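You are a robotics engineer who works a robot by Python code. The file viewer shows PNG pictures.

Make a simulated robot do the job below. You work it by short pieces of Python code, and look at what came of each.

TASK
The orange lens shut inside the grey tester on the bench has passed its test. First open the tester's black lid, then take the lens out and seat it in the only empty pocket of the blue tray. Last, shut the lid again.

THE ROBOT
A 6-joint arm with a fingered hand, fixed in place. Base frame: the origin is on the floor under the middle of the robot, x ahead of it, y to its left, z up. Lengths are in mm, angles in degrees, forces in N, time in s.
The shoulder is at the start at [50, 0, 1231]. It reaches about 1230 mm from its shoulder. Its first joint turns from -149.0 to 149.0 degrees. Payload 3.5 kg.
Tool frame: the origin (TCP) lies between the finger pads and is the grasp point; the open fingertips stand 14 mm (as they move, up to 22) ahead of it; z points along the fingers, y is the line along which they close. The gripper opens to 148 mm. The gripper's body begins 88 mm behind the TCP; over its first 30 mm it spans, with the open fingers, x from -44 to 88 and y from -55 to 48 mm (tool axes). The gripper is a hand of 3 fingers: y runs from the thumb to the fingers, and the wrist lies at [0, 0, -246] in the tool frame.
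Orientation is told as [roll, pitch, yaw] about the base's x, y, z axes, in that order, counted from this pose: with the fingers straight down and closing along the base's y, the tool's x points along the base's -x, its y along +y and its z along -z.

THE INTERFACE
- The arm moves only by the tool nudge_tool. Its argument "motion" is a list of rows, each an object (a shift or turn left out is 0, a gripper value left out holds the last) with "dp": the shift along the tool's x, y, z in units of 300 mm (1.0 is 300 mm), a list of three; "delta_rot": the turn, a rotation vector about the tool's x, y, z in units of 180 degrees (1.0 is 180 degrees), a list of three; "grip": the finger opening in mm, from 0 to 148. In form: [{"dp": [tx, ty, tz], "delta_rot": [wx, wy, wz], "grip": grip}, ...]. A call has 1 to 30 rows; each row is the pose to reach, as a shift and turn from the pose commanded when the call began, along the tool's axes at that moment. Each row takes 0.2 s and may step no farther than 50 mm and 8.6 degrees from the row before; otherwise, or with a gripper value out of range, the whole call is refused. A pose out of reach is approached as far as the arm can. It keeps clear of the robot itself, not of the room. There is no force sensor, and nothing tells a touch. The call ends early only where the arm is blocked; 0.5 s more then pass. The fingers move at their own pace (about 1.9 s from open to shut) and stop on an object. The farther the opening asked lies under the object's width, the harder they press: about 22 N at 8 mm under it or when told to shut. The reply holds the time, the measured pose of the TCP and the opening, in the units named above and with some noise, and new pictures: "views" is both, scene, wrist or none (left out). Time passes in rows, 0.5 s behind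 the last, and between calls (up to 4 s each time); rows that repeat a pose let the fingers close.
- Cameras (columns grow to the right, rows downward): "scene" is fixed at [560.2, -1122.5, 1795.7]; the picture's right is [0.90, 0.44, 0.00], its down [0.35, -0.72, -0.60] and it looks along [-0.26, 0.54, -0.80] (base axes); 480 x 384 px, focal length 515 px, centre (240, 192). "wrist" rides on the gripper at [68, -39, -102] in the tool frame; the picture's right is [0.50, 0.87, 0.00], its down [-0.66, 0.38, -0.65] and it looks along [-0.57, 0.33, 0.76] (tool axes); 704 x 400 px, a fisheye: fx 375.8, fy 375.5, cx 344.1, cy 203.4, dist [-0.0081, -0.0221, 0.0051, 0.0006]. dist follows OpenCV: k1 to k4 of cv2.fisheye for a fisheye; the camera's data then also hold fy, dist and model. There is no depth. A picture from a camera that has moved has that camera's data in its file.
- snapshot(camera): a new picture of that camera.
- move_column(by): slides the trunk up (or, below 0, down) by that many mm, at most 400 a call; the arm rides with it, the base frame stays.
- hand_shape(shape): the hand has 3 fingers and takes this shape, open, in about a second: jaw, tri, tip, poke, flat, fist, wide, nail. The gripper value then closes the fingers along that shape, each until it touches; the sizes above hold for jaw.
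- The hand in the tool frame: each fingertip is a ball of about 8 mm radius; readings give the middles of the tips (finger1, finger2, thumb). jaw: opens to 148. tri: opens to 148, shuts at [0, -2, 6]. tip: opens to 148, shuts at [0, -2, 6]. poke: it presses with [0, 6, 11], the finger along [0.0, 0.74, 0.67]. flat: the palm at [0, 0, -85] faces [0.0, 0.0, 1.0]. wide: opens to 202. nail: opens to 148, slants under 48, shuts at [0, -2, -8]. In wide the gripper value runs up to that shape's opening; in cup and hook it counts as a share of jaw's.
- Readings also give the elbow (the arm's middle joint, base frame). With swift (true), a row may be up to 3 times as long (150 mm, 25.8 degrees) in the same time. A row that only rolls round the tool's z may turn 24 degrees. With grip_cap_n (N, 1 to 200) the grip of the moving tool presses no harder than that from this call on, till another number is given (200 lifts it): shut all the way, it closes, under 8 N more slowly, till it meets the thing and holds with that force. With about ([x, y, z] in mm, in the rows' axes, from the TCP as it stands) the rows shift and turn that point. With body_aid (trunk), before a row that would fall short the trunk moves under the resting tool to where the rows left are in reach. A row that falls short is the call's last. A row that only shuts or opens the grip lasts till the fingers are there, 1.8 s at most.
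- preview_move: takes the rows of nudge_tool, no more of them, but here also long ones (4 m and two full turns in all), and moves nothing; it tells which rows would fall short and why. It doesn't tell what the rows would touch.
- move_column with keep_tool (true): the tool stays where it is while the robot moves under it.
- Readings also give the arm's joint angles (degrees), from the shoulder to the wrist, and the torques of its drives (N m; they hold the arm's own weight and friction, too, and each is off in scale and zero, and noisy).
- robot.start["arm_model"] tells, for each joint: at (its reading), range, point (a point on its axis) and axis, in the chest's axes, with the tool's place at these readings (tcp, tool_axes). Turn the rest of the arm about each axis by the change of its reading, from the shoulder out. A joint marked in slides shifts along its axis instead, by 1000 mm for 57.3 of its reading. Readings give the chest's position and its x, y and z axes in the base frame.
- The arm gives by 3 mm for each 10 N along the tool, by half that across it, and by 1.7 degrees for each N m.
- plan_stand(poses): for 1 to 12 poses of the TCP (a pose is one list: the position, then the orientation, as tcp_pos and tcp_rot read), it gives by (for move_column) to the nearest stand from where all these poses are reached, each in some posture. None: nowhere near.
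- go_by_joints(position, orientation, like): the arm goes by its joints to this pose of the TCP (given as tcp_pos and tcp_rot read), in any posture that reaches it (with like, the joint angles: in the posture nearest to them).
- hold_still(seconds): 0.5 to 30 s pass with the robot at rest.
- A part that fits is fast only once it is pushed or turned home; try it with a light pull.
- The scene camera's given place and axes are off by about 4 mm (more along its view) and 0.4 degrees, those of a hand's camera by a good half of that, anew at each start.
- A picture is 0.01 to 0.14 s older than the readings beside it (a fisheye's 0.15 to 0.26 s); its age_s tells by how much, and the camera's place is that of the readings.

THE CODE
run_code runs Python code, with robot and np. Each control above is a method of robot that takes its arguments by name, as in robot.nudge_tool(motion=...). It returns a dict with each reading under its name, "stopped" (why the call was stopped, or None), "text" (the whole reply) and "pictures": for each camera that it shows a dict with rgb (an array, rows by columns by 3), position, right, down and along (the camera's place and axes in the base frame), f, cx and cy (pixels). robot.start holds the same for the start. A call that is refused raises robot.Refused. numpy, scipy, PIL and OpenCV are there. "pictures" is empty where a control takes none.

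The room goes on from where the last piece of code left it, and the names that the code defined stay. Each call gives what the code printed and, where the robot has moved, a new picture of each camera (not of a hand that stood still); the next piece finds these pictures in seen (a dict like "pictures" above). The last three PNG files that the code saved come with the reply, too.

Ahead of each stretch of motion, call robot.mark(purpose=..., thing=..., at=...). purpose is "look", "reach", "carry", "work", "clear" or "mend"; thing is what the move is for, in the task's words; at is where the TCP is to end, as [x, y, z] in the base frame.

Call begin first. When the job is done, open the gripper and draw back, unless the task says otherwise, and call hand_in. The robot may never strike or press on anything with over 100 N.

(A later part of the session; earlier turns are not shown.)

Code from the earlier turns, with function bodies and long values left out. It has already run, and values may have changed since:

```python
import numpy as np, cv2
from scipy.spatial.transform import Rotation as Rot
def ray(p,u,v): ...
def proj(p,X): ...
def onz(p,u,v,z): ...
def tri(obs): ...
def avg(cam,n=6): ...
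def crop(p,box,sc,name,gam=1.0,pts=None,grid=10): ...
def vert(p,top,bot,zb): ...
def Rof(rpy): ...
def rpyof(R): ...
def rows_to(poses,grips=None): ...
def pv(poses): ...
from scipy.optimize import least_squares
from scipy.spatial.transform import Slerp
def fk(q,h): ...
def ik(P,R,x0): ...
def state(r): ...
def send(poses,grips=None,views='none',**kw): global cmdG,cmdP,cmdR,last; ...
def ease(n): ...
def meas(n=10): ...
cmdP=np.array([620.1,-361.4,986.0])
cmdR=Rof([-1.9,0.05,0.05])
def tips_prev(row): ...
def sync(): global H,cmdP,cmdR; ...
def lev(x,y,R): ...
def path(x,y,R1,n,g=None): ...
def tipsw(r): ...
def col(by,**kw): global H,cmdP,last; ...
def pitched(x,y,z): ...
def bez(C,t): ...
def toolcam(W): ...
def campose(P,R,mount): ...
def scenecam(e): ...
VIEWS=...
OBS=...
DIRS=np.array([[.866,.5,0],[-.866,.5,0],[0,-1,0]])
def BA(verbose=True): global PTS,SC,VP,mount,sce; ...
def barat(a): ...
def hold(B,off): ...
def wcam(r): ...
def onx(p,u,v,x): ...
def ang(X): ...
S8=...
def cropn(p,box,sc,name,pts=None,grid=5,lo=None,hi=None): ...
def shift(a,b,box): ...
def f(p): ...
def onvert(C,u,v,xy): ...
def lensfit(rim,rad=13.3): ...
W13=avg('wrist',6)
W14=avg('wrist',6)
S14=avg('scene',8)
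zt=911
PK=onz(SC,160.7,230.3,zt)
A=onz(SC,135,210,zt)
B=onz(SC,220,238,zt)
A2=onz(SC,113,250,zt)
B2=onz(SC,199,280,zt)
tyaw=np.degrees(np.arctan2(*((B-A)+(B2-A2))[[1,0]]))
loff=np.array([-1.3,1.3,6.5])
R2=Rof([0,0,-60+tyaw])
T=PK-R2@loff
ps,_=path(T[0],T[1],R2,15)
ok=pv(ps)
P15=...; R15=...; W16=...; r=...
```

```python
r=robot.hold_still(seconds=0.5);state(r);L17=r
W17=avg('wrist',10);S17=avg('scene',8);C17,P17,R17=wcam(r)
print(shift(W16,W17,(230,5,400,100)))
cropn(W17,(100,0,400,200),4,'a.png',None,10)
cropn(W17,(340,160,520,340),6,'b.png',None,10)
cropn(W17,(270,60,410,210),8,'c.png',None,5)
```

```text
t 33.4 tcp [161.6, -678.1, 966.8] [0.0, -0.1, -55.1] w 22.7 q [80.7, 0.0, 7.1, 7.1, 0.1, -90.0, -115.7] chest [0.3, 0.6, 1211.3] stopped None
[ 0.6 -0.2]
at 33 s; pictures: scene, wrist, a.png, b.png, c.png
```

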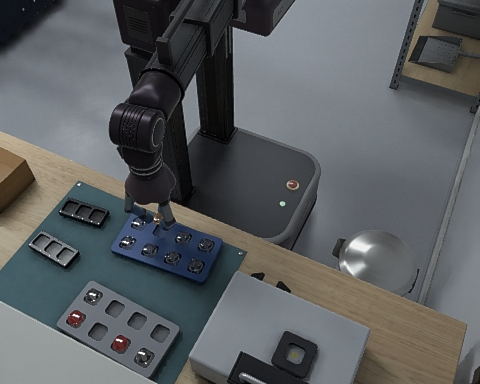

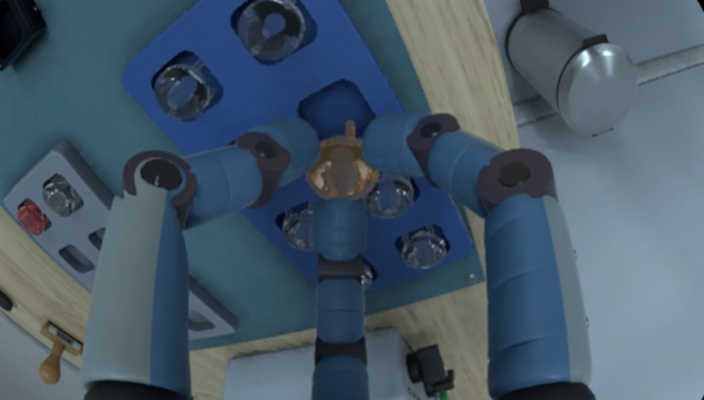

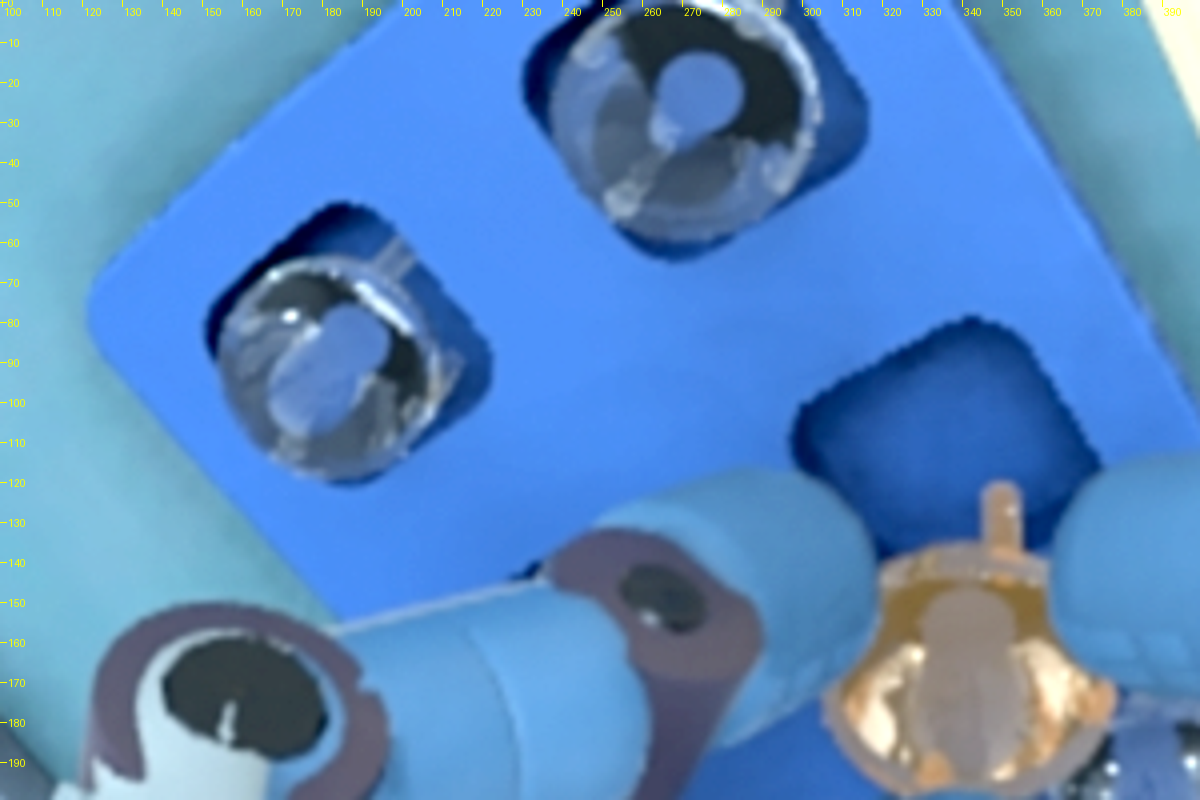

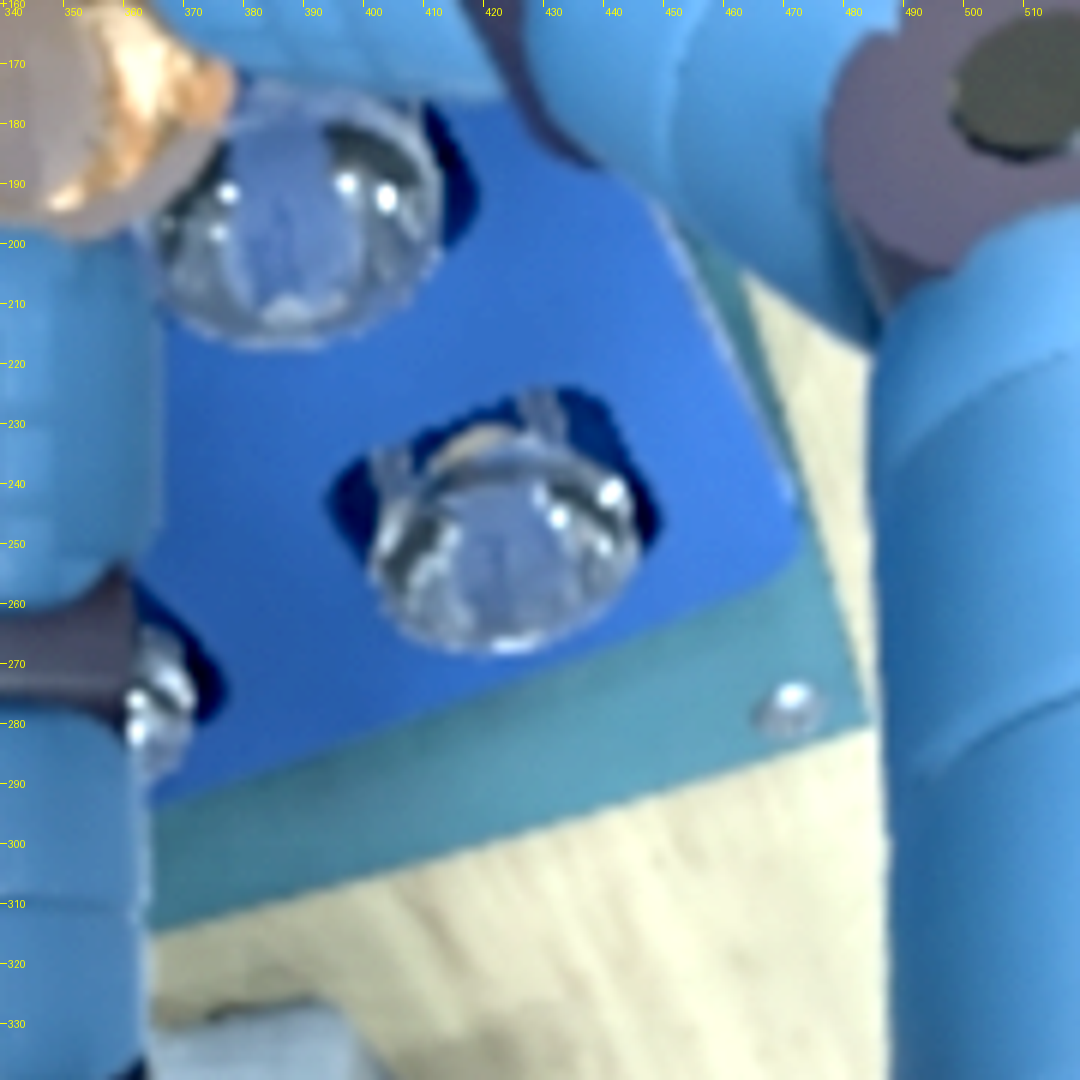

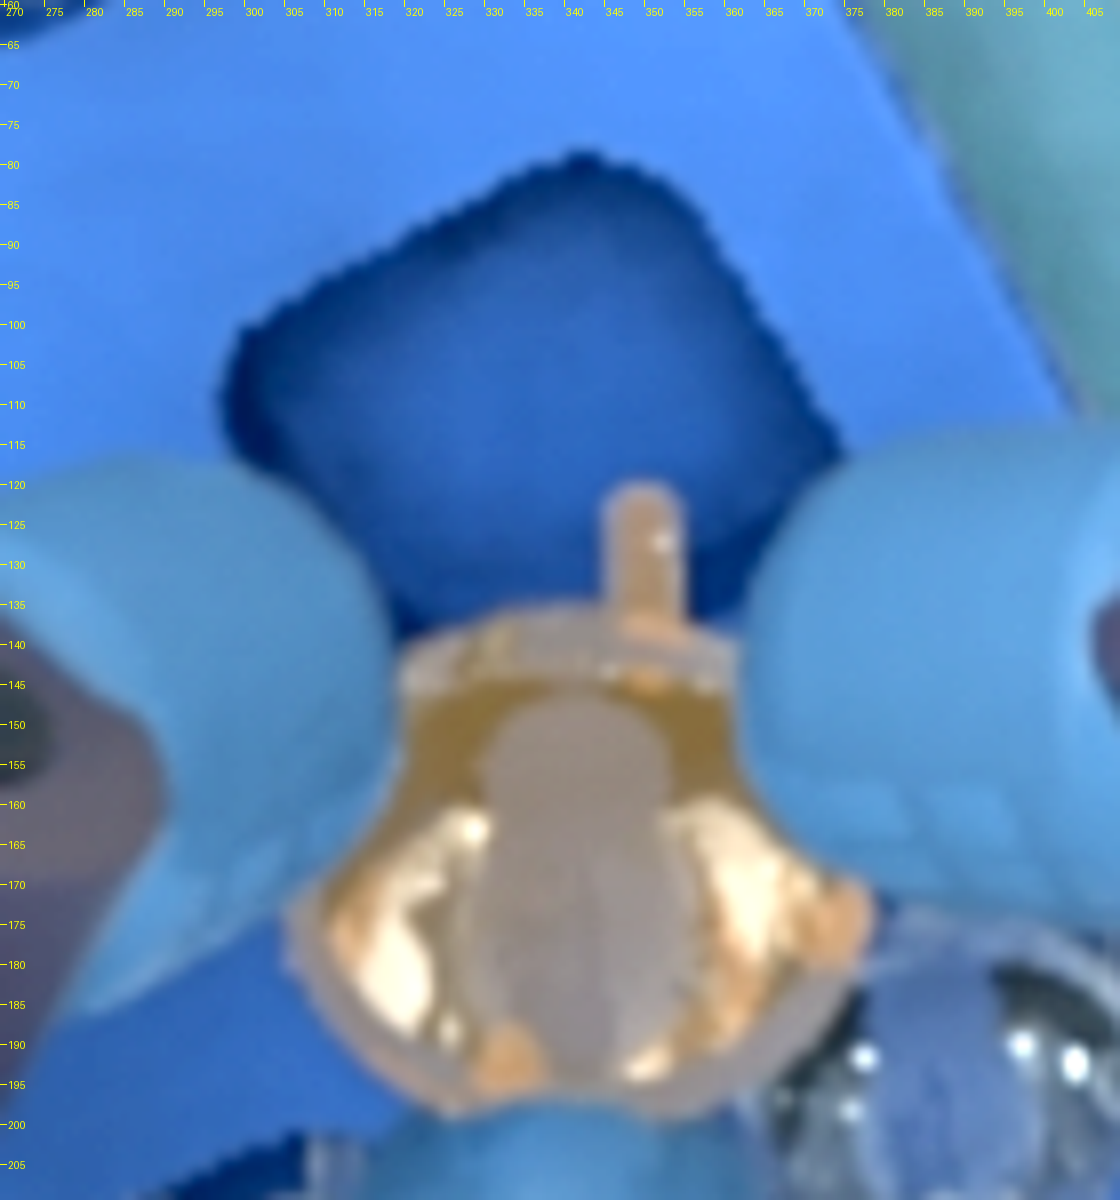

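```python
VIEWS['17']=(P17,rpyof(R17))
OBS['screw']['17']=(471,277.7);OBS['mat']['17']=(485,280.5)
OBS['trBL']={'S':(110.2,248.3),'17':(120.7,76)};OBS['trFR']={'S':(222.2,240),'17':(472.3,252)}
OBS['pk']={'S':(160.7,230.3),'17':(337.3,113.5)}
BA()
C17=campose(*VP['17'],mount);C15=campose(P15,R15,mount)
def pocket(C,edges,z,hw=None):
    def f(p):
        c,s_=np.cos(np.radians(p[2])),np.sin(np.radians(p[2]));out=[]
        for (nx,ny),uv in edges:
            n=np.array([c*nx-s_*ny,s_*nx+c*ny])
            out+=[(onz(C,u,v,z)[:2]-p[:2])@n-(p[3] if hw is None else hw) for u,v in uv]
        return out
    o=least_squares(f,[163,-679,5,14]);return o.x,np.std(o.fun).round(2)
e15=[((-1,0),[(310,51.5),(337,36.3)]),((0,1),[(351,40.5),(365,61)]),((1,0),[(362,74.5),(338,88)]),((0,-1),[(324,85),(308,63.5)])]
e17=[((-1,0),[(303,98.5),(319,89.8),(335,81.3)]),((0,1),[(358,89.5),(366,102),(374.3,115)]),((1,0),[(358,136.5),(363,133.5)]),((0,-1),[(299,116.3),(318.5,140)])]
for z in (906,909,912): print(z,pocket(C15,e15,z),pocket(C17,e17,z),onz(SC,160.7,230.3,z))
TC=campose(np.zeros(3),np.eye(3),mount)
print('lens',lensfit([(304.7,175),(308,185),(316,194.3),(325,199),(355,199),(366,193),(373,186),(378.5,174)]))
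o,d=ray(TC,349.8,124.5);print('foot ray',[o+d*(z-o[2])/d[2] for z in (21,23)]);o,d=ray(TC,350,144.5);print('top',o+d*(6.5-o[2])/d[2])
```

```text
hL [ 471.6 -733.  1009.3] [-0.8  0.2  0.2 -0.1 -0.4 -0.3  0.1  0.6]
hR [ 548.  -732.  1009.9] [-0.1  0.   0.4  0.4 -0.1 -0.1 -0.2 -0. ]
rootL [ 470.1 -761.5 1007.7] [-0.4  0.2  0.2 -0.1]
lidFR [ 569.  -761.6 1020.6] [ 0.4 -0.2  0.2 -0.  -0.1 -0.4]
lidBR [ 572.  -884.6 1018.3] [-0.1 -0.1  0.1  0.1]
bodyFR [ 605.9 -723.3  971.4] [-0.2  0.1  0.6  0.2  0.1 -0.  -0.5  0.1]
zero [ 448.5 -719.9  961.8] [-0.6  0.6  0.1  0.   0.3 -0.3]
one [ 434.3 -720.   961.6] [-0.2 -0.1 -0.2  0.8  0.3 -0.4]
knobB [ 454.4 -693.6  926.7] [-0.2  0.2 -0.1  0.1  0.2 -0.3]
knobT [ 429.1 -693.4  942.3] [-1.2 -0.1 -0.  -0.3 -0.2  0.3 -0.1  0.4]
mat [ 339.6 -640.6  901.7] [ 0.3 -0.  -0.1  0.   0.2 -0.2 -0.2 -0.1]
screw [ 329.2 -650.1  902.4] [ 0.3  0.   0.1 -0.3 -0.  -0.1]
bench [ 768.2 -599.6  895.7] [ 0.  -0.   0.  -0.1]
disp [ 603.2 -721.7  949.7] [ 0.   0.1 -0.  -0.1]
h8 [ 471.1 -930.2 1129.8] [ 0.2  0.   0.1 -0.2]
top8 [ 450.8 -937.5 1100.3] [-0.1 -0.  -0.1  0.2]
leg135 [ 501.4 -812.6  990.9] [ 0.5 -0.1 -0.4 -0.2]
lensc [ 509.4 -820.7  990.6] [-0.  0.  0.  0.]
trBL [  94.8 -761.6  916.2] [-0.6 -0.1  0.4  0.2]
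trFR [ 286.5 -644.   913. ] [ 0.2 -0.3 -0.4 -0.1]
pk [ 163.  -680.3  914.6] [-0.2  0.1  0.2  0. ]
tips 0 [-0.2 -0.1  0.3 -0.2  0.1  0.7]
   w [ 2.7  1.4  0.4 -1.8 -0.1 -0.3]
tips 1 [ 0.6 -0.  -0.8 -0.7  0.1  0.5]
   w [ 0.1  1.5  0.4 -0.8 -1.2 -1.5]
tips 2 [ 0.5  0.  -0.5  0.1 -0.3  0.4]
tips 8 [ 0.5 -0.2  0.4 -0.1 -0.1  0.1]
   w [ 2.   1.6  1.  -0.8 -0.3 -2.1]
mount [-1.18, 2.59, 1.1, -0.01, -0.09, 0.15] scene [5.04, 0.3, 2.79, 0.24, 0.41, 0.16] tip [ 2.8 -0.1] cost 16.8419951252301
sd [0.7, 0.63, 1.26, 0.19, 0.19, 0.18, 2.52, 2.11, 3.03, 0.15, 0.2, 0.11, 0.43, 1.18] [0.7 1.  1.1 0.7 1.  1. ]
906 (array([ 162.3, -682.2,    6.8,   15. ]), np.float64(0.2)) (array([ 167.5, -683. ,    6.1,   15.6]), np.float64(0.19)) [ 159.4 -675.7  906. ]
909 (array([ 161.4, -681.7,    6.8,   14.8]), np.float64(0.2)) (array([ 166.1, -682.3,    6.1,   15.3]), np.float64(0.18)) [ 160.8 -677.2  909. ]
912 (array([ 160.5, -681.1,    6.8,   14.6]), np.float64(0.19)) (array([ 164.7, -681.6,    6.1,   15. ]), np.float64(0.18)) [ 162.2 -678.7  912. ]
lens (array([-3.1,  2.3,  8. ]), np.float64(0.2))
foot ray [array([ 9.7, -1.3, 21. ]), array([ 8.7, -0.7, 23. ])]
top [ 9.9 -1.5  6.5]
at 33 s; pictures: none, as the robot has not moved
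```

```python
R3=Rof([0,0,-54]);loff=np.array([-1.3,1.4,6.2])
pk,_=pocket(C17,e17,914.5);print(pk)
T=np.r_[pk[:2],0]-R3@loff
d=T[:2]-VP['17'][0][:2];print(T,d)
robot.mark(purpose='carry',thing="the orange lens to the blue tray's empty pocket",at=[float(T[0]),float(T[1]),931.5])
p0=cmdP.copy()
r=send([lev(*(p0[:2]+d*t),R3) for t in (0.7,0.97,1)],[0,0,0]);L18=r
W18=avg('wrist',8);C18,P18,R18=wcam(r)
def sq(c,z,yaw,hw):
    M=Rot.from_euler('z',yaw,degrees=True).as_matrix()
    return [np.r_[c[:2],z]+M@np.array([a,b,0]) for t in np.linspace(-hw+4,hw-4,5) for a,b in [(t,hw),(t,-hw),(hw,t),(-hw,t)]]
Cc=campose(P18,R18,mount);lc=P18+R18@loff
cropn(W18,(270,60,410,210),8,'c.png',[proj(Cc,X) for X in sq(lc,914.5,6,14.75)],5)
```

```text
[ 163.6 -681.     6.1   14.7]
[ 161.7 -680.8    6.2] [-0.  -2.7]
t 34.1 tcp [161.1, -681.3, 965.7] [0.1, 0.0, -54.0] w 22.7 q [80.8, 0.0, 7.2, 7.2, 0.1, -90.0, -116.7] chest [0.3, 0.6, 1211.3] stopped None
err [-0.4 -0.6 -0.5] [ 0.1 -0.1  0. ]
at 34 s; pictures: scene, wrist, c.png
```

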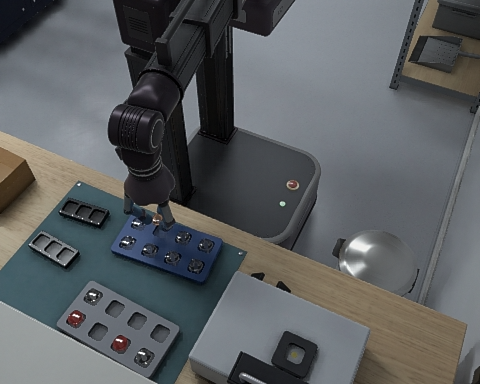

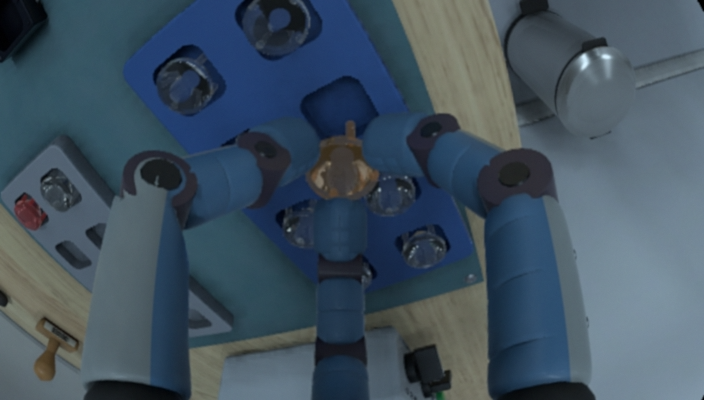

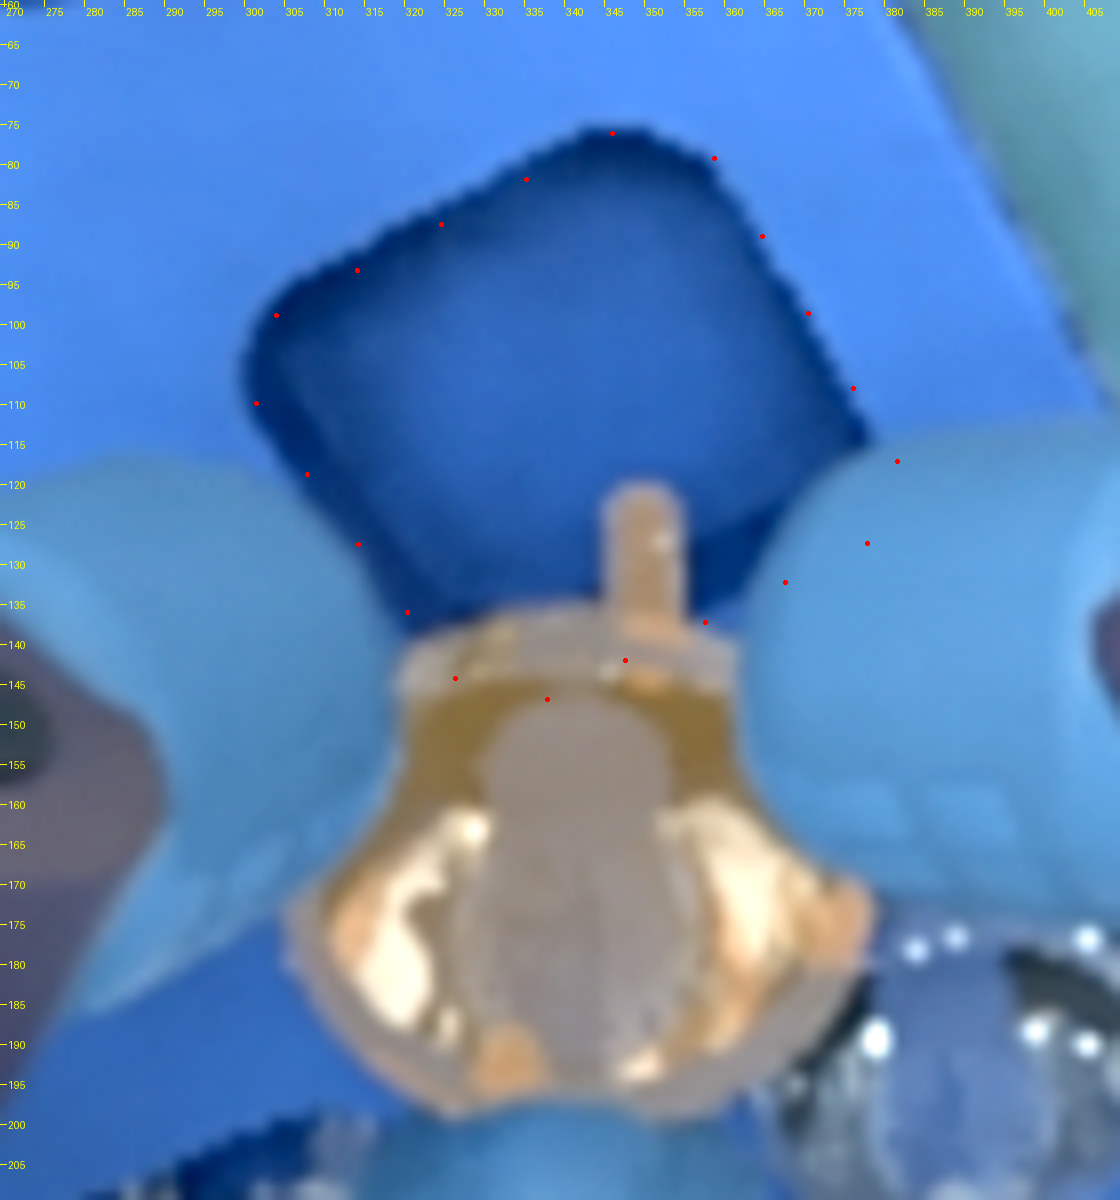

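```python
r=col(-34.8);print(r['fingertips'],r['joint torques']);L19=r
W19=avg('wrist',8);S19=avg('scene',6)
cropn(W19,(230,70,450,270),5,'a.png',None,10)
cropn(S19,(120,190,210,265),12,'b.png',None,5)
```

```text
t 35.0 tcp [160.9, -681.2, 929.7] [0.1, -0.1, -54.0] w 22.7 q [80.8, 0.0, 7.2, 7.2, 0.1, -90.0, -116.7] chest [0.9, -1.3, 1176.0] stopped None
cmd [ 161.3 -680.6  931.2] [-0.01, -0.0, -53.99] H 1176.77
[[16.2, 9.4, 5.0], [-17.0, 10.2, 4.6], [0.2, -17.1, 5.6]] [0.32, 0.03, 0.2, 0.15, -0.02, -0.01, -0.01]
at 35 s; pictures: scene, wrist, a.png, b.png
```

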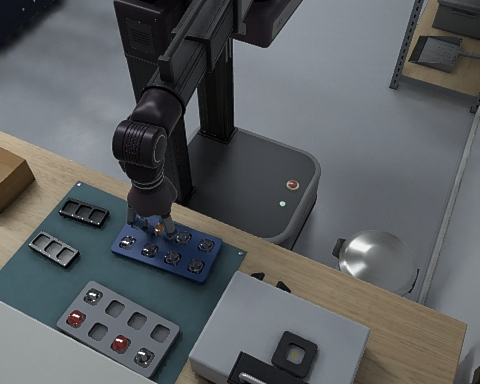

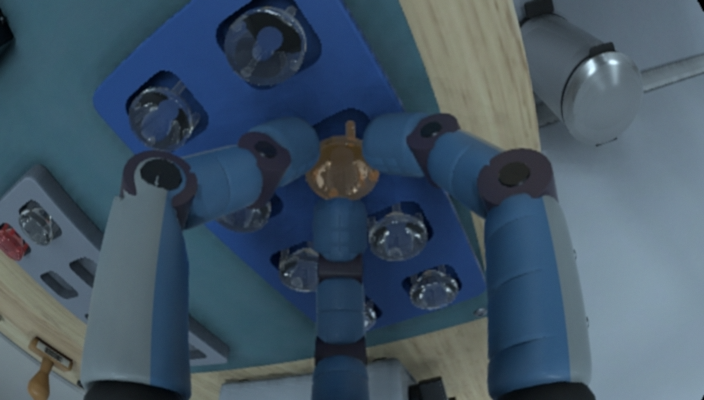

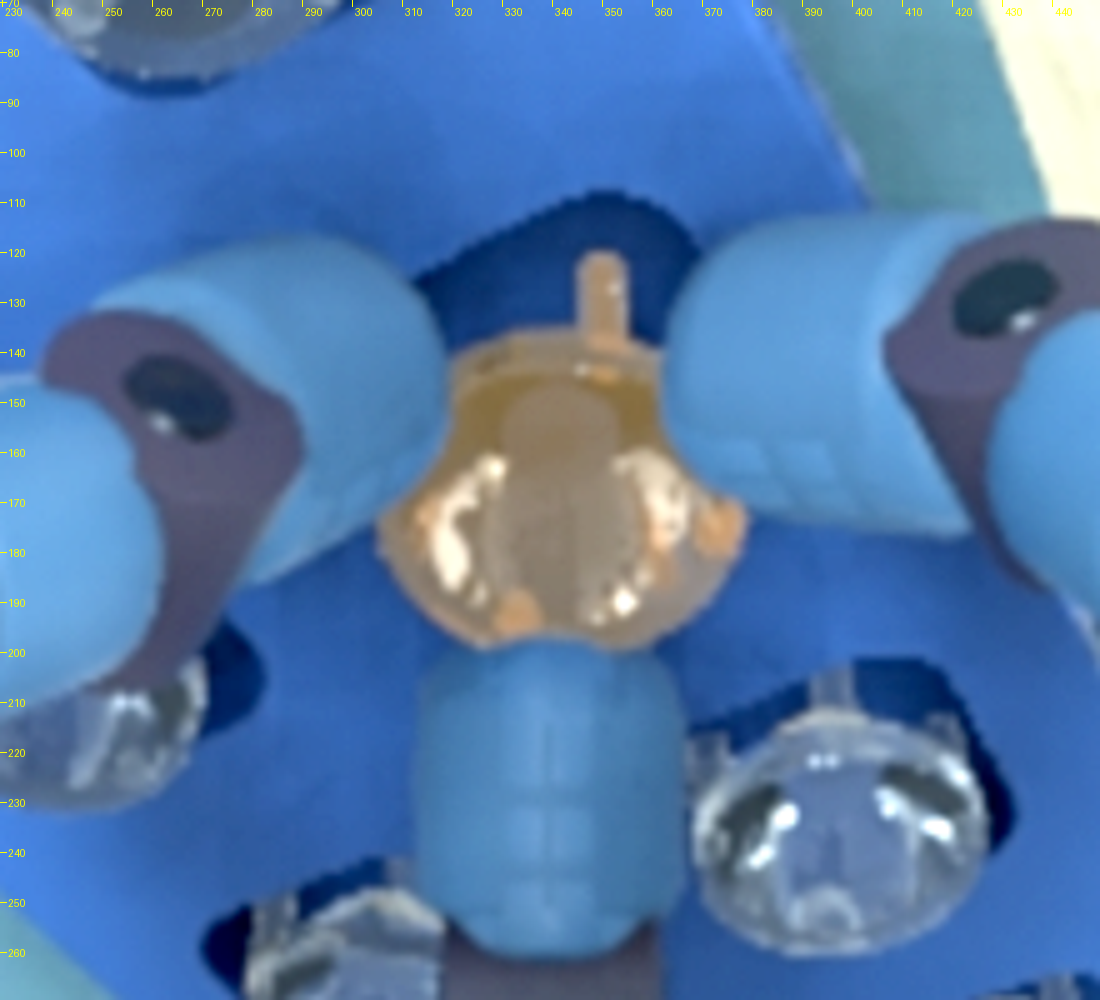

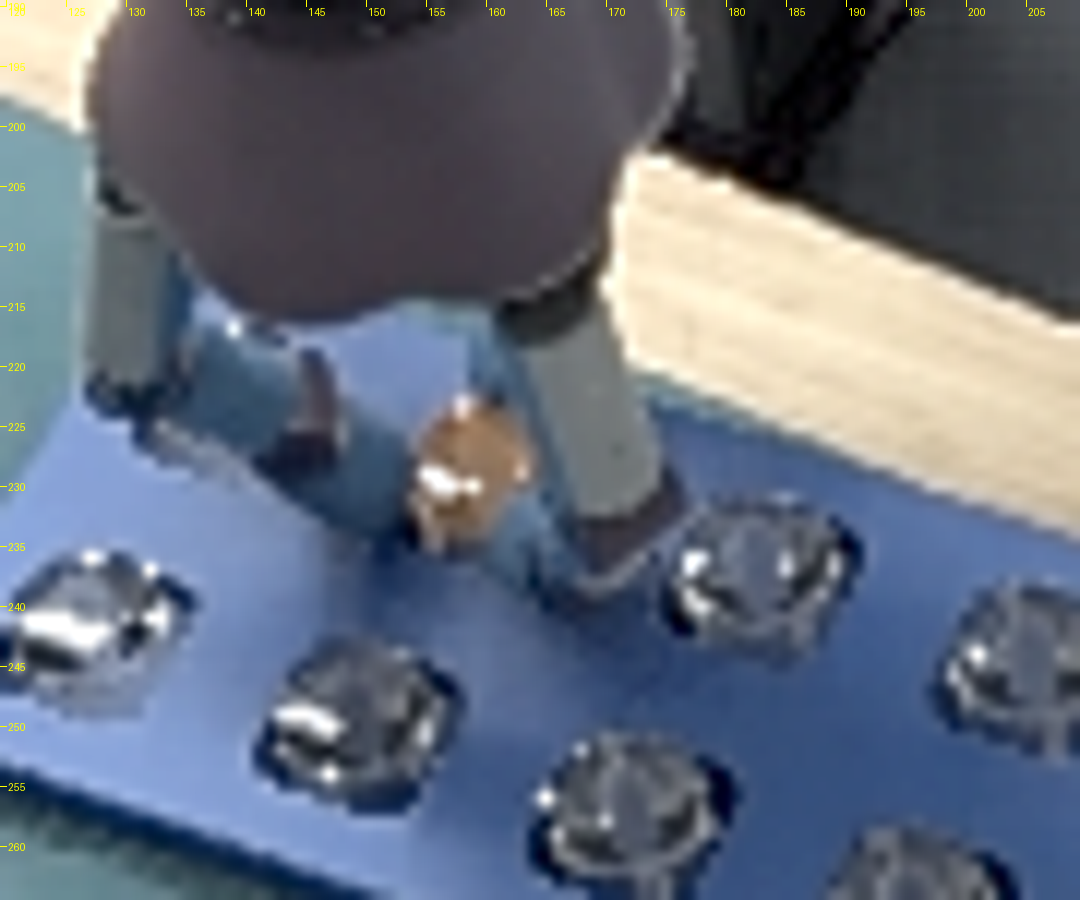

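```python
r=robot.hold_still(seconds=0.5);state(r);L20=r;print(r['fingertips'],r['joint torques'])
W20=avg('wrist',8);C20,P20,R20=wcam(r);print(P20)
cropn(W20,(230,0,450,270),4,'a.png',[proj(C20,X) for X in sq(pk,914.5,6.1,14.75)],10)
```

```text
t 35.5 tcp [159.4, -680.2, 931.4] [0.0, -0.1, -54.0] w 22.7 q [80.8, 0.0, 7.2, 7.2, 0.1, -90.0, -116.7] chest [0.1, -0.0, 1176.3] stopped None
[[16.2, 9.4, 5.0], [-17.0, 10.2, 4.6], [0.2, -17.1, 5.6]] [0.01, 0.04, 0.08, 0.0, -0.03, -0.01, -0.01]
[ 160.3 -680.4  931.3]
at 35 s; pictures: scene, wrist, a.png
```

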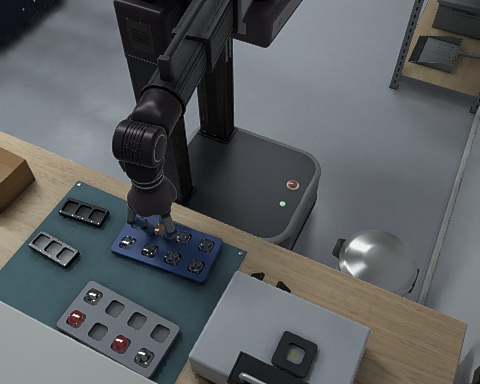

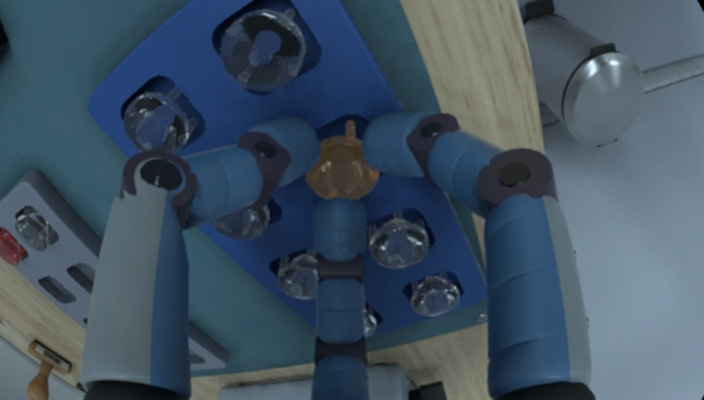

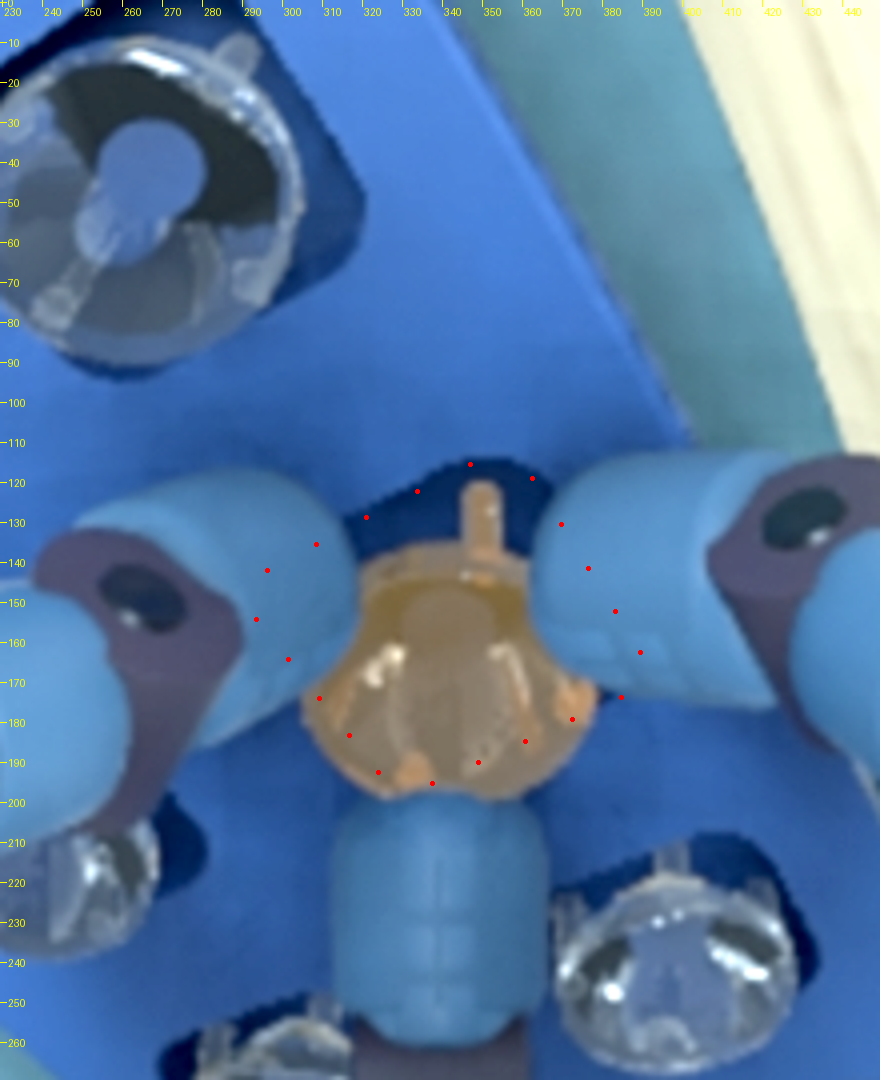

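```python
rimA=[(369.5,246),(375,258),(396,267.5),(415,264),(426,254),(428.5,243)]
print('right neighbour',lensfit(rimA))
rimB=[(305,48),(302,65),(294,77),(278,87),(260,90.5),(243,87),(250,11),(270,9.5),(290,20)]
print('left neighbour',lensfit(rimB))
for z in (6,8,10):
    out=[]
    for rim in (rimA,rimB):
        X=np.array([onz(TC,u,v,z)[:2] for u,v in rim]);o=least_squares(lambda p:np.hypot(*(X-p[:2]).T)-p[2],[X[:,0].mean(),X[:,1].mean(),13]);out.append(o.x)
    print(z,out,np.linalg.norm(out[0][:2]-out[1][:2]),(out[0][:2]+out[1][:2])/2)
print(np.linalg.norm(onz(SC,139,223,914.5)-onz(SC,183,237.7,914.5)))
```

```text
right neighbour (array([  78.6,  -42.7, -100.9]), np.float64(0.0))
left neighbour (array([  65.3,  -23.2, -100.9]), np.float64(0.0))
6 [array([-23.6,  42.8,  12.7]), array([ 25.9, -41.4,  13.1])] 97.71802606826553 [1.1 0.7]
8 [array([-25.3,  44.3,  12.9]), array([ 25.1, -41.5,  13.4])] 99.54616405483587 [-0.1  1.4]
10 [array([-27. ,  45.8,  13.1]), array([ 24.3, -41.6,  13.6])] 101.37430203857087 [-1.3  2.1]
99.95048907001987
at 35 s; pictures: none, as the robot has not moved
```

```python
robot.mark(purpose='clear',thing="the orange lens",at=[161.3,-680.6,954.5])
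r=send([(cmdP,cmdR)],[37]);print(r['fingertips'])
r=col(23.3);L21=r;print(r['fingertips'])
W21=avg('wrist',8);S21=avg('scene',6)
cropn(W21,(200,0,470,290),4,'a.png',None,10)
```

```text
t 36.8 tcp [159.5, -680.2, 931.3] [0.0, -0.1, -54.0] w 37.1 q [80.8, 0.0, 7.2, 7.2, 0.1, -90.0, -116.7] chest [0.1, -0.0, 1176.2] stopped None
err [-1.8  0.4  0.1] [-0.1 -0.1 -0. ]
[[22.3, 12.9, 6.2], [-23.2, 12.4, 6.0], [0.0, -26.2, 6.1]]
t 37.8 tcp [162.4, -680.1, 955.2] [0.1, -0.1, -54.0] w 37.6 q [80.7, 0.0, 7.1, 7.1, 0.1, -90.0, -116.7] chest [0.8, 1.2, 1201.0] stopped None
cmd [ 161.3 -680.7  954.7] [-0.01, -0.01, -54.0] H 1200.27
[[23.2, 13.0, 6.3], [-21.5, 14.4, 6.6], [0.0, -26.2, 6.1]]
at 38 s; pictures: scene, wrist, a.png
```

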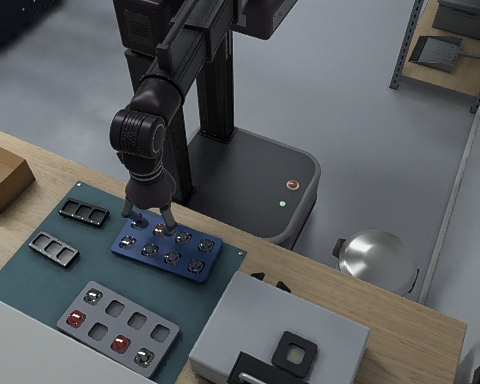

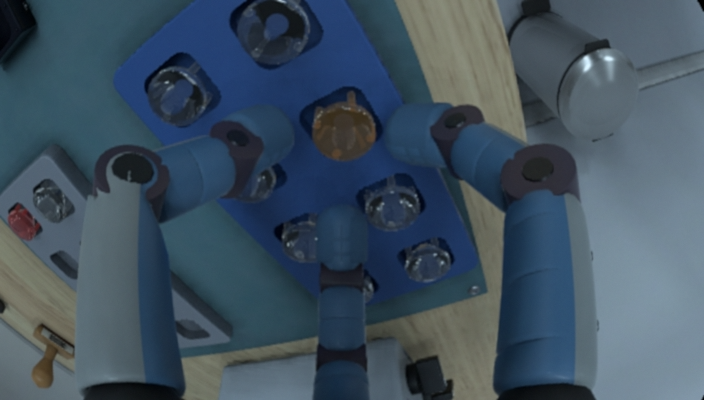

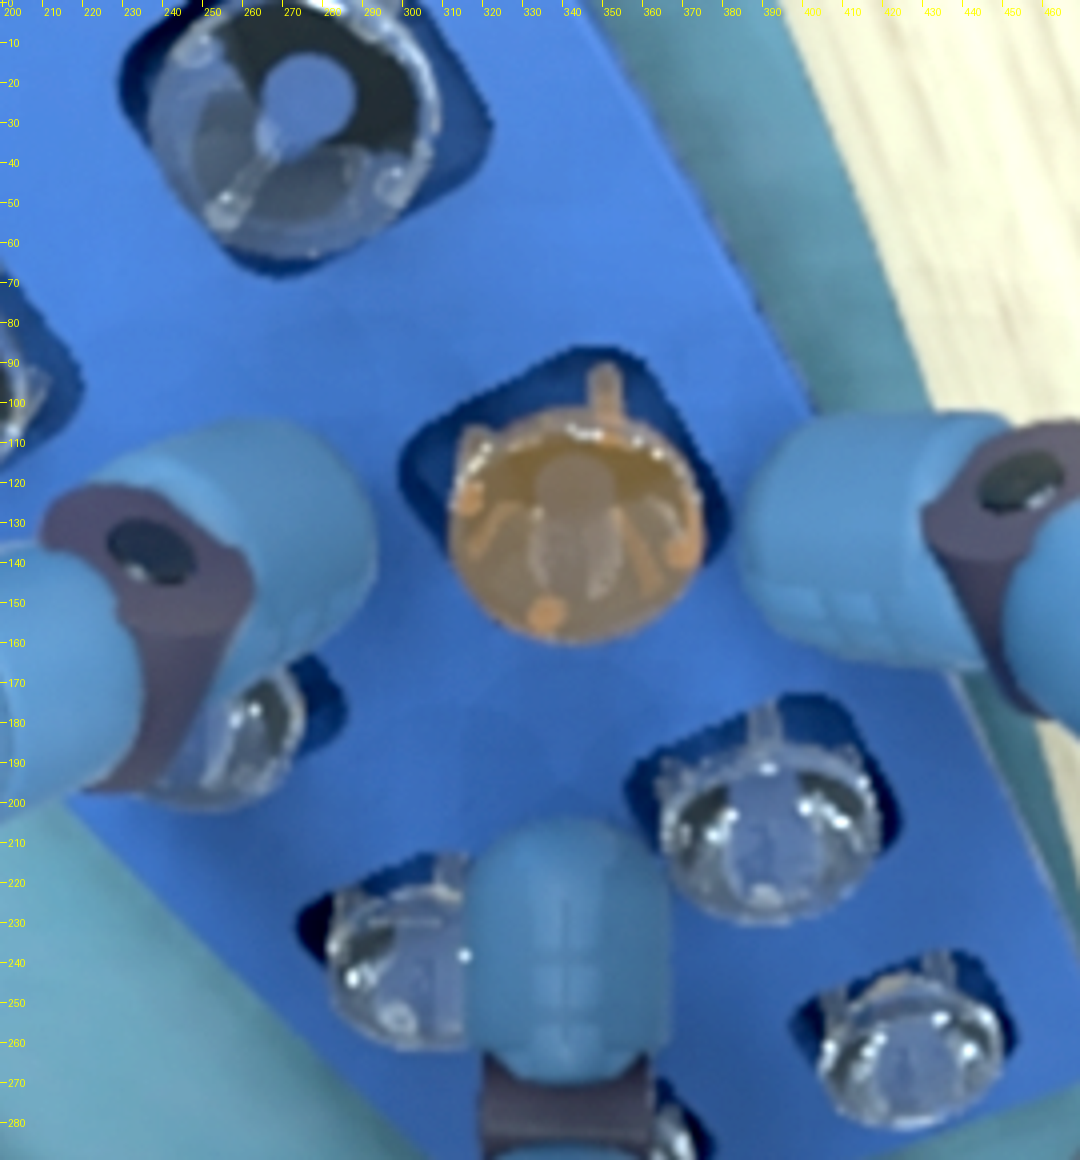

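```python
def circ(rim,z):
    X=np.array([onz(TC,u,v,z)[:2] for u,v in rim]);o=least_squares(lambda p:np.hypot(*(X-p[:2]).T)-p[2],[X[:,0].mean(),X[:,1].mean(),13]);return o.x
for z in (27,30):
    a=circ([(311,133),(315,147),(326,157),(343,161),(359,157),(371,147),(375.3,133),(372,120)],z)
    b=circ([(364.5,208),(369,221),(379,228),(391,230.7),(405,228),(416,218),(420,205)],z)
    c=circ([(236.5,28),(241,46),(253,59),(271,64),(289,60),(303,47),(309.3,26)],z)
    print(z,a,b,c,(b+c)/2)
print('lid moved px',shift(S8,S21,(228,350,275,384)))
BO=np.array([510,-930.2,1129.8])
oG=np.array([0,-4.3,-2.5])
pre=hold(BO,np.array([0,-4.5,50.]))
dense=[]
sl=Slerp([0,1],Rot.from_matrix([cmdR,pre[1]]))
for t in np.linspace(0,1,400):
    u=min(t/0.8,1);u=1-(1-u)**1.8
    xy=bez([cmdP[:2],[260,-670],[510,-690],pre[0][:2]],t);dense.append(lev(*xy,sl(u).as_matrix()))
for z in np.linspace(50,-2.5,60)[1:]: dense.append(hold(BO,np.array([0,-4.5,z])))
cost=[0]
for (a,Ra),(b,Rb) in zip(dense[:-1],dense[1:]):
    slow=1+1.8*np.clip((-b[1]-860)/40,0,1)
    cost.append(cost[-1]+np.hypot(np.linalg.norm(b-a)*slow/42,np.degrees(Rot.from_matrix(Ra.T@Rb).magnitude())/7.5))
cost=np.array(cost);print(cost[-1])
N=28;tt=np.linspace(0,1,N+1);v=np.minimum(1,np.minimum((np.arange(N)+1)/3.5,(N-np.arange(N))/3.5));sN=np.cumsum(v)/v.sum()
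ps=[dense[min(np.searchsorted(cost,x*cost[-1]-1e-9),len(dense)-1)] for x in sN]
gs=[float(np.interp(-p[1],[680,860,922,932],[37,27,27,22])) for p,_ in ps]
x=np.array([80.8,7.1,0,-90,-116.7,H]);prev=(cmdP,cmdR)
for (P,R),g in zip(ps,gs):
    x=ik(P,R,x);K=P+np.r_[DIRS*(g/2+11)+[0,0,6],DIRS*60+[0,0,-42]]@R.T
    print(P,x,round(g),'low',(K[:,2].min()-10).round(),'maxx',(K[:,0].max()+10).round(),'step',np.linalg.norm(P-prev[0]).round(),np.degrees(Rot.from_matrix(prev[1].T@R).magnitude()).round(1));prev=(P,R)
print(pv(ps))
```

```text
27 [ 1.8  0.4 12.7] [-21.8  40.1  12.9] [ 26.7 -42.1  12.8] [ 2.5 -1.  12.8]
30 [ 0.2  1.2 13. ] [-23.9  41.9  13.2] [ 25.8 -42.2  13.1] [ 1.  -0.1 13.1]
lid moved px [-0.   0.1]
21.967625692085452
[ 164.3 -680.4  954.8] [  80.1    7.    -1.   -88.6 -117.1 1200.3] 37 low 938.0 maxx 230.0 step 3.0 2.0
[ 169.8 -679.9  955.5] [  79.     6.7   -2.8  -86.2 -117.7 1200.3] 37 low 938.0 maxx 237.0 step 6.0 3.5
[ 179.  -679.2  958. ] [  77.3    6.3   -5.7  -82.5 -118.4 1200.3] 37 low 938.0 maxx 249.0 step 9.0 5.4
[ 190.5 -678.7  962.7] [  75.2    5.8   -9.1  -78.4 -118.9 1200.3] 37 low 941.0 maxx 262.0 step 12.0 6.1
[ 202.8 -678.4  969.1] [  73.1    5.4  -12.5  -74.5 -119.1 1200.3] 37 low 946.0 maxx 276.0 step 14.0 5.9
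[ 215.8 -678.4  977. ] [  71.     5.   -16.   -71.  -119.1 1200.3] 37 low 952.0 maxx 291.0 step 15.0 5.7
[ 230.3 -678.8  986.9] [  68.8    4.7  -19.8  -67.4 -118.8 1200.3] 37 low 961.0 maxx 306.0 step 18.0 5.9
[ 245.5 -679.7  997.7] [  66.7    4.4  -23.7  -64.2 -118.2 1200.3] 37 low 971.0 maxx 321.0 step 19.0 5.6
[ 261.1 -680.9 1009.3] [  64.7    4.2  -27.6  -61.3 -117.6 1200.3] 37 low 982.0 maxx 337.0 step 19.0 5.4
[ 278.2 -682.9 1022.2] [  62.7    4.1  -31.8  -58.5 -116.7 1200.3] 37 low 994.0 maxx 354.0 step 22.0 5.4
[ 295.6 -685.4 1035.3] [  60.8    4.   -35.9  -56.  -115.7 1200.3] 37 low 1007.0 maxx 370.0 step 22.0 5.1
[ 313.1 -688.6 1048.4] [  59.1    4.   -40.   -53.8 -114.8 1200.2] 37 low 1020.0 maxx 387.0 step 22.0 4.8
[ 333.  -693.1 1062.7] [  57.4    4.1  -44.3  -51.5 -113.7 1200.2] 36 low 1034.0 maxx 405.0 step 25.0 5.0
[ 352.7 -698.5 1076.4] [  56.     4.3  -48.5  -49.6 -112.6 1200.2] 36 low 1048.0 maxx 424.0 step 25.0 4.6
[ 373.2 -705.4 1089.8] [  54.7    4.5  -52.5  -47.7 -111.5 1200.2] 36 low 1062.0 maxx 443.0 step 25.0 4.4
[ 395.3 -714.5 1103.2] [  53.5    4.8  -56.6  -45.9 -110.5 1200.2] 35 low 1076.0 maxx 463.0 step 27.0 4.3
[ 418.3 -726.3 1115.8] [  52.6    5.3  -60.4  -44.1 -109.4 1200.2] 34 low 1089.0 maxx 484.0 step 29.0 4.0
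[ 441.5 -741.7 1126.7] [  51.9    5.9  -63.7  -42.6 -108.6 1200.2] 34 low 1099.0 maxx 505.0 step 30.0 3.4
[ 465.4 -763.1 1135.1] [  51.6    6.6  -66.3  -41.3 -107.9 1200.2] 32 low 1107.0 maxx 528.0 step 33.0 2.7
[ 486.8 -791.3 1138.1] [  51.7    7.6  -67.1  -40.6 -107.8 1200.2] 31 low 1110.0 maxx 549.0 step 36.0 0.9
[ 501.8 -824.8 1138.1] [  52.4    8.6  -66.8  -39.9 -108.2 1200.2] 29 low 1110.0 maxx 564.0 step 37.0 0.0
[ 509.  -859.9 1138.1] [  53.6    9.5  -66.2  -38.9 -108.9 1200.2] 27 low 1110.0 maxx 571.0 step 36.0 0.0
[ 510.  -883.3 1137.5] [  54.5   10.1  -65.5  -38.  -109.7 1200.2] 27 low 1109.0 maxx 572.0 step 23.0 0.1
[ 510.  -898.  1134.1] [  55.2   10.5  -63.9  -37.7 -111.2 1200.2] 27 low 1107.0 maxx 572.0 step 15.0 0.8
[ 510.  -910.8 1130.8] [  55.7   10.8  -62.4  -37.6 -112.5 1200.2] 27 low 1104.0 maxx 572.0 step 13.0 0.8
[ 510.  -921.1 1127.9] [  56.2   11.1  -61.   -37.5 -113.7 1200.2] 27 low 1102.0 maxx 572.0 step 11.0 0.7
[ 510.  -927.8 1125.8] [  56.5   11.2  -60.1  -37.4 -114.6 1200.2] 24 low 1100.0 maxx 572.0 step 7.0 0.5
[ 510.  -931.2 1124.7] [  56.6   11.3  -59.6  -37.4 -115.  1200.2] 22 low 1099.0 maxx 572.0 step 4.0 0.3
every row is in reach
at 38 s; pictures: scene, wrist
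```

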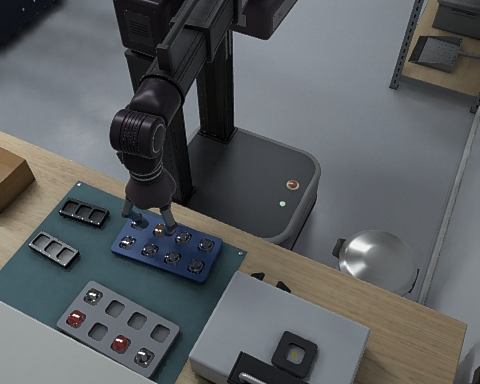

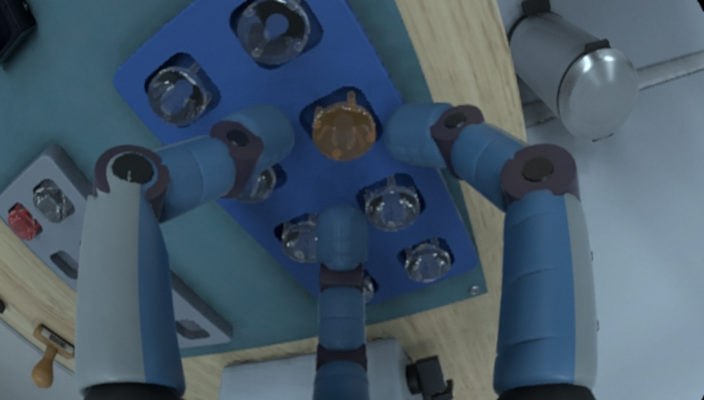

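```python
ps2=[]
for P,R in ps:
    w=np.clip((-P[1]-800)/60,0,1)
    ps2.append(pitched(P[0],P[1],P[2]+0.7*w) if w>0 else (P,R))
ok=pv(ps2);print(ok)
if ok.startswith('every'):
    robot.mark(purpose='reach',thing="the tester's black lid (handle)",at=list(map(float,ps2[-1][0])))
    r=send(ps2,gs);print(r['fingertips'],r['joint torques']);L22=r
    W22=avg('wrist',4);S22=avg('scene',6);C22,P22,R22=wcam(r)
    crop(W22,(200,0,560,300),3,'a.png',0.6,[proj(C22,[x,BO[1],BO[2]]) for x in np.linspace(471.3,548,9)],20)
    crop(S22,(215,320,330,384),10,'b.png',0.6)
    print(shift(S8,S22,(222,345,250,384)))
```

```text
every row is in reach
t 43.9 tcp [510.0, -929.3, 1125.0] [-72.5, 0.0, -0.2] w 21.3 q [56.5, 0.0, 11.3, 11.3, -60.3, -37.5, -114.3] chest [0.3, -0.2, 1197.7] stopped None
err [ 0.   1.9 -0.4] [-0.2  0.  -0.2]
[[9.6, 6.3, 3.1], [-9.5, 6.0, 2.3], [0.9, -16.2, 5.3]] [-0.17, 0.01, -0.04, -0.13, -0.38, 0.26, 0.02]
[-1.7  3.7]
at 44 s; pictures: scene, wrist, a.png, b.png
```

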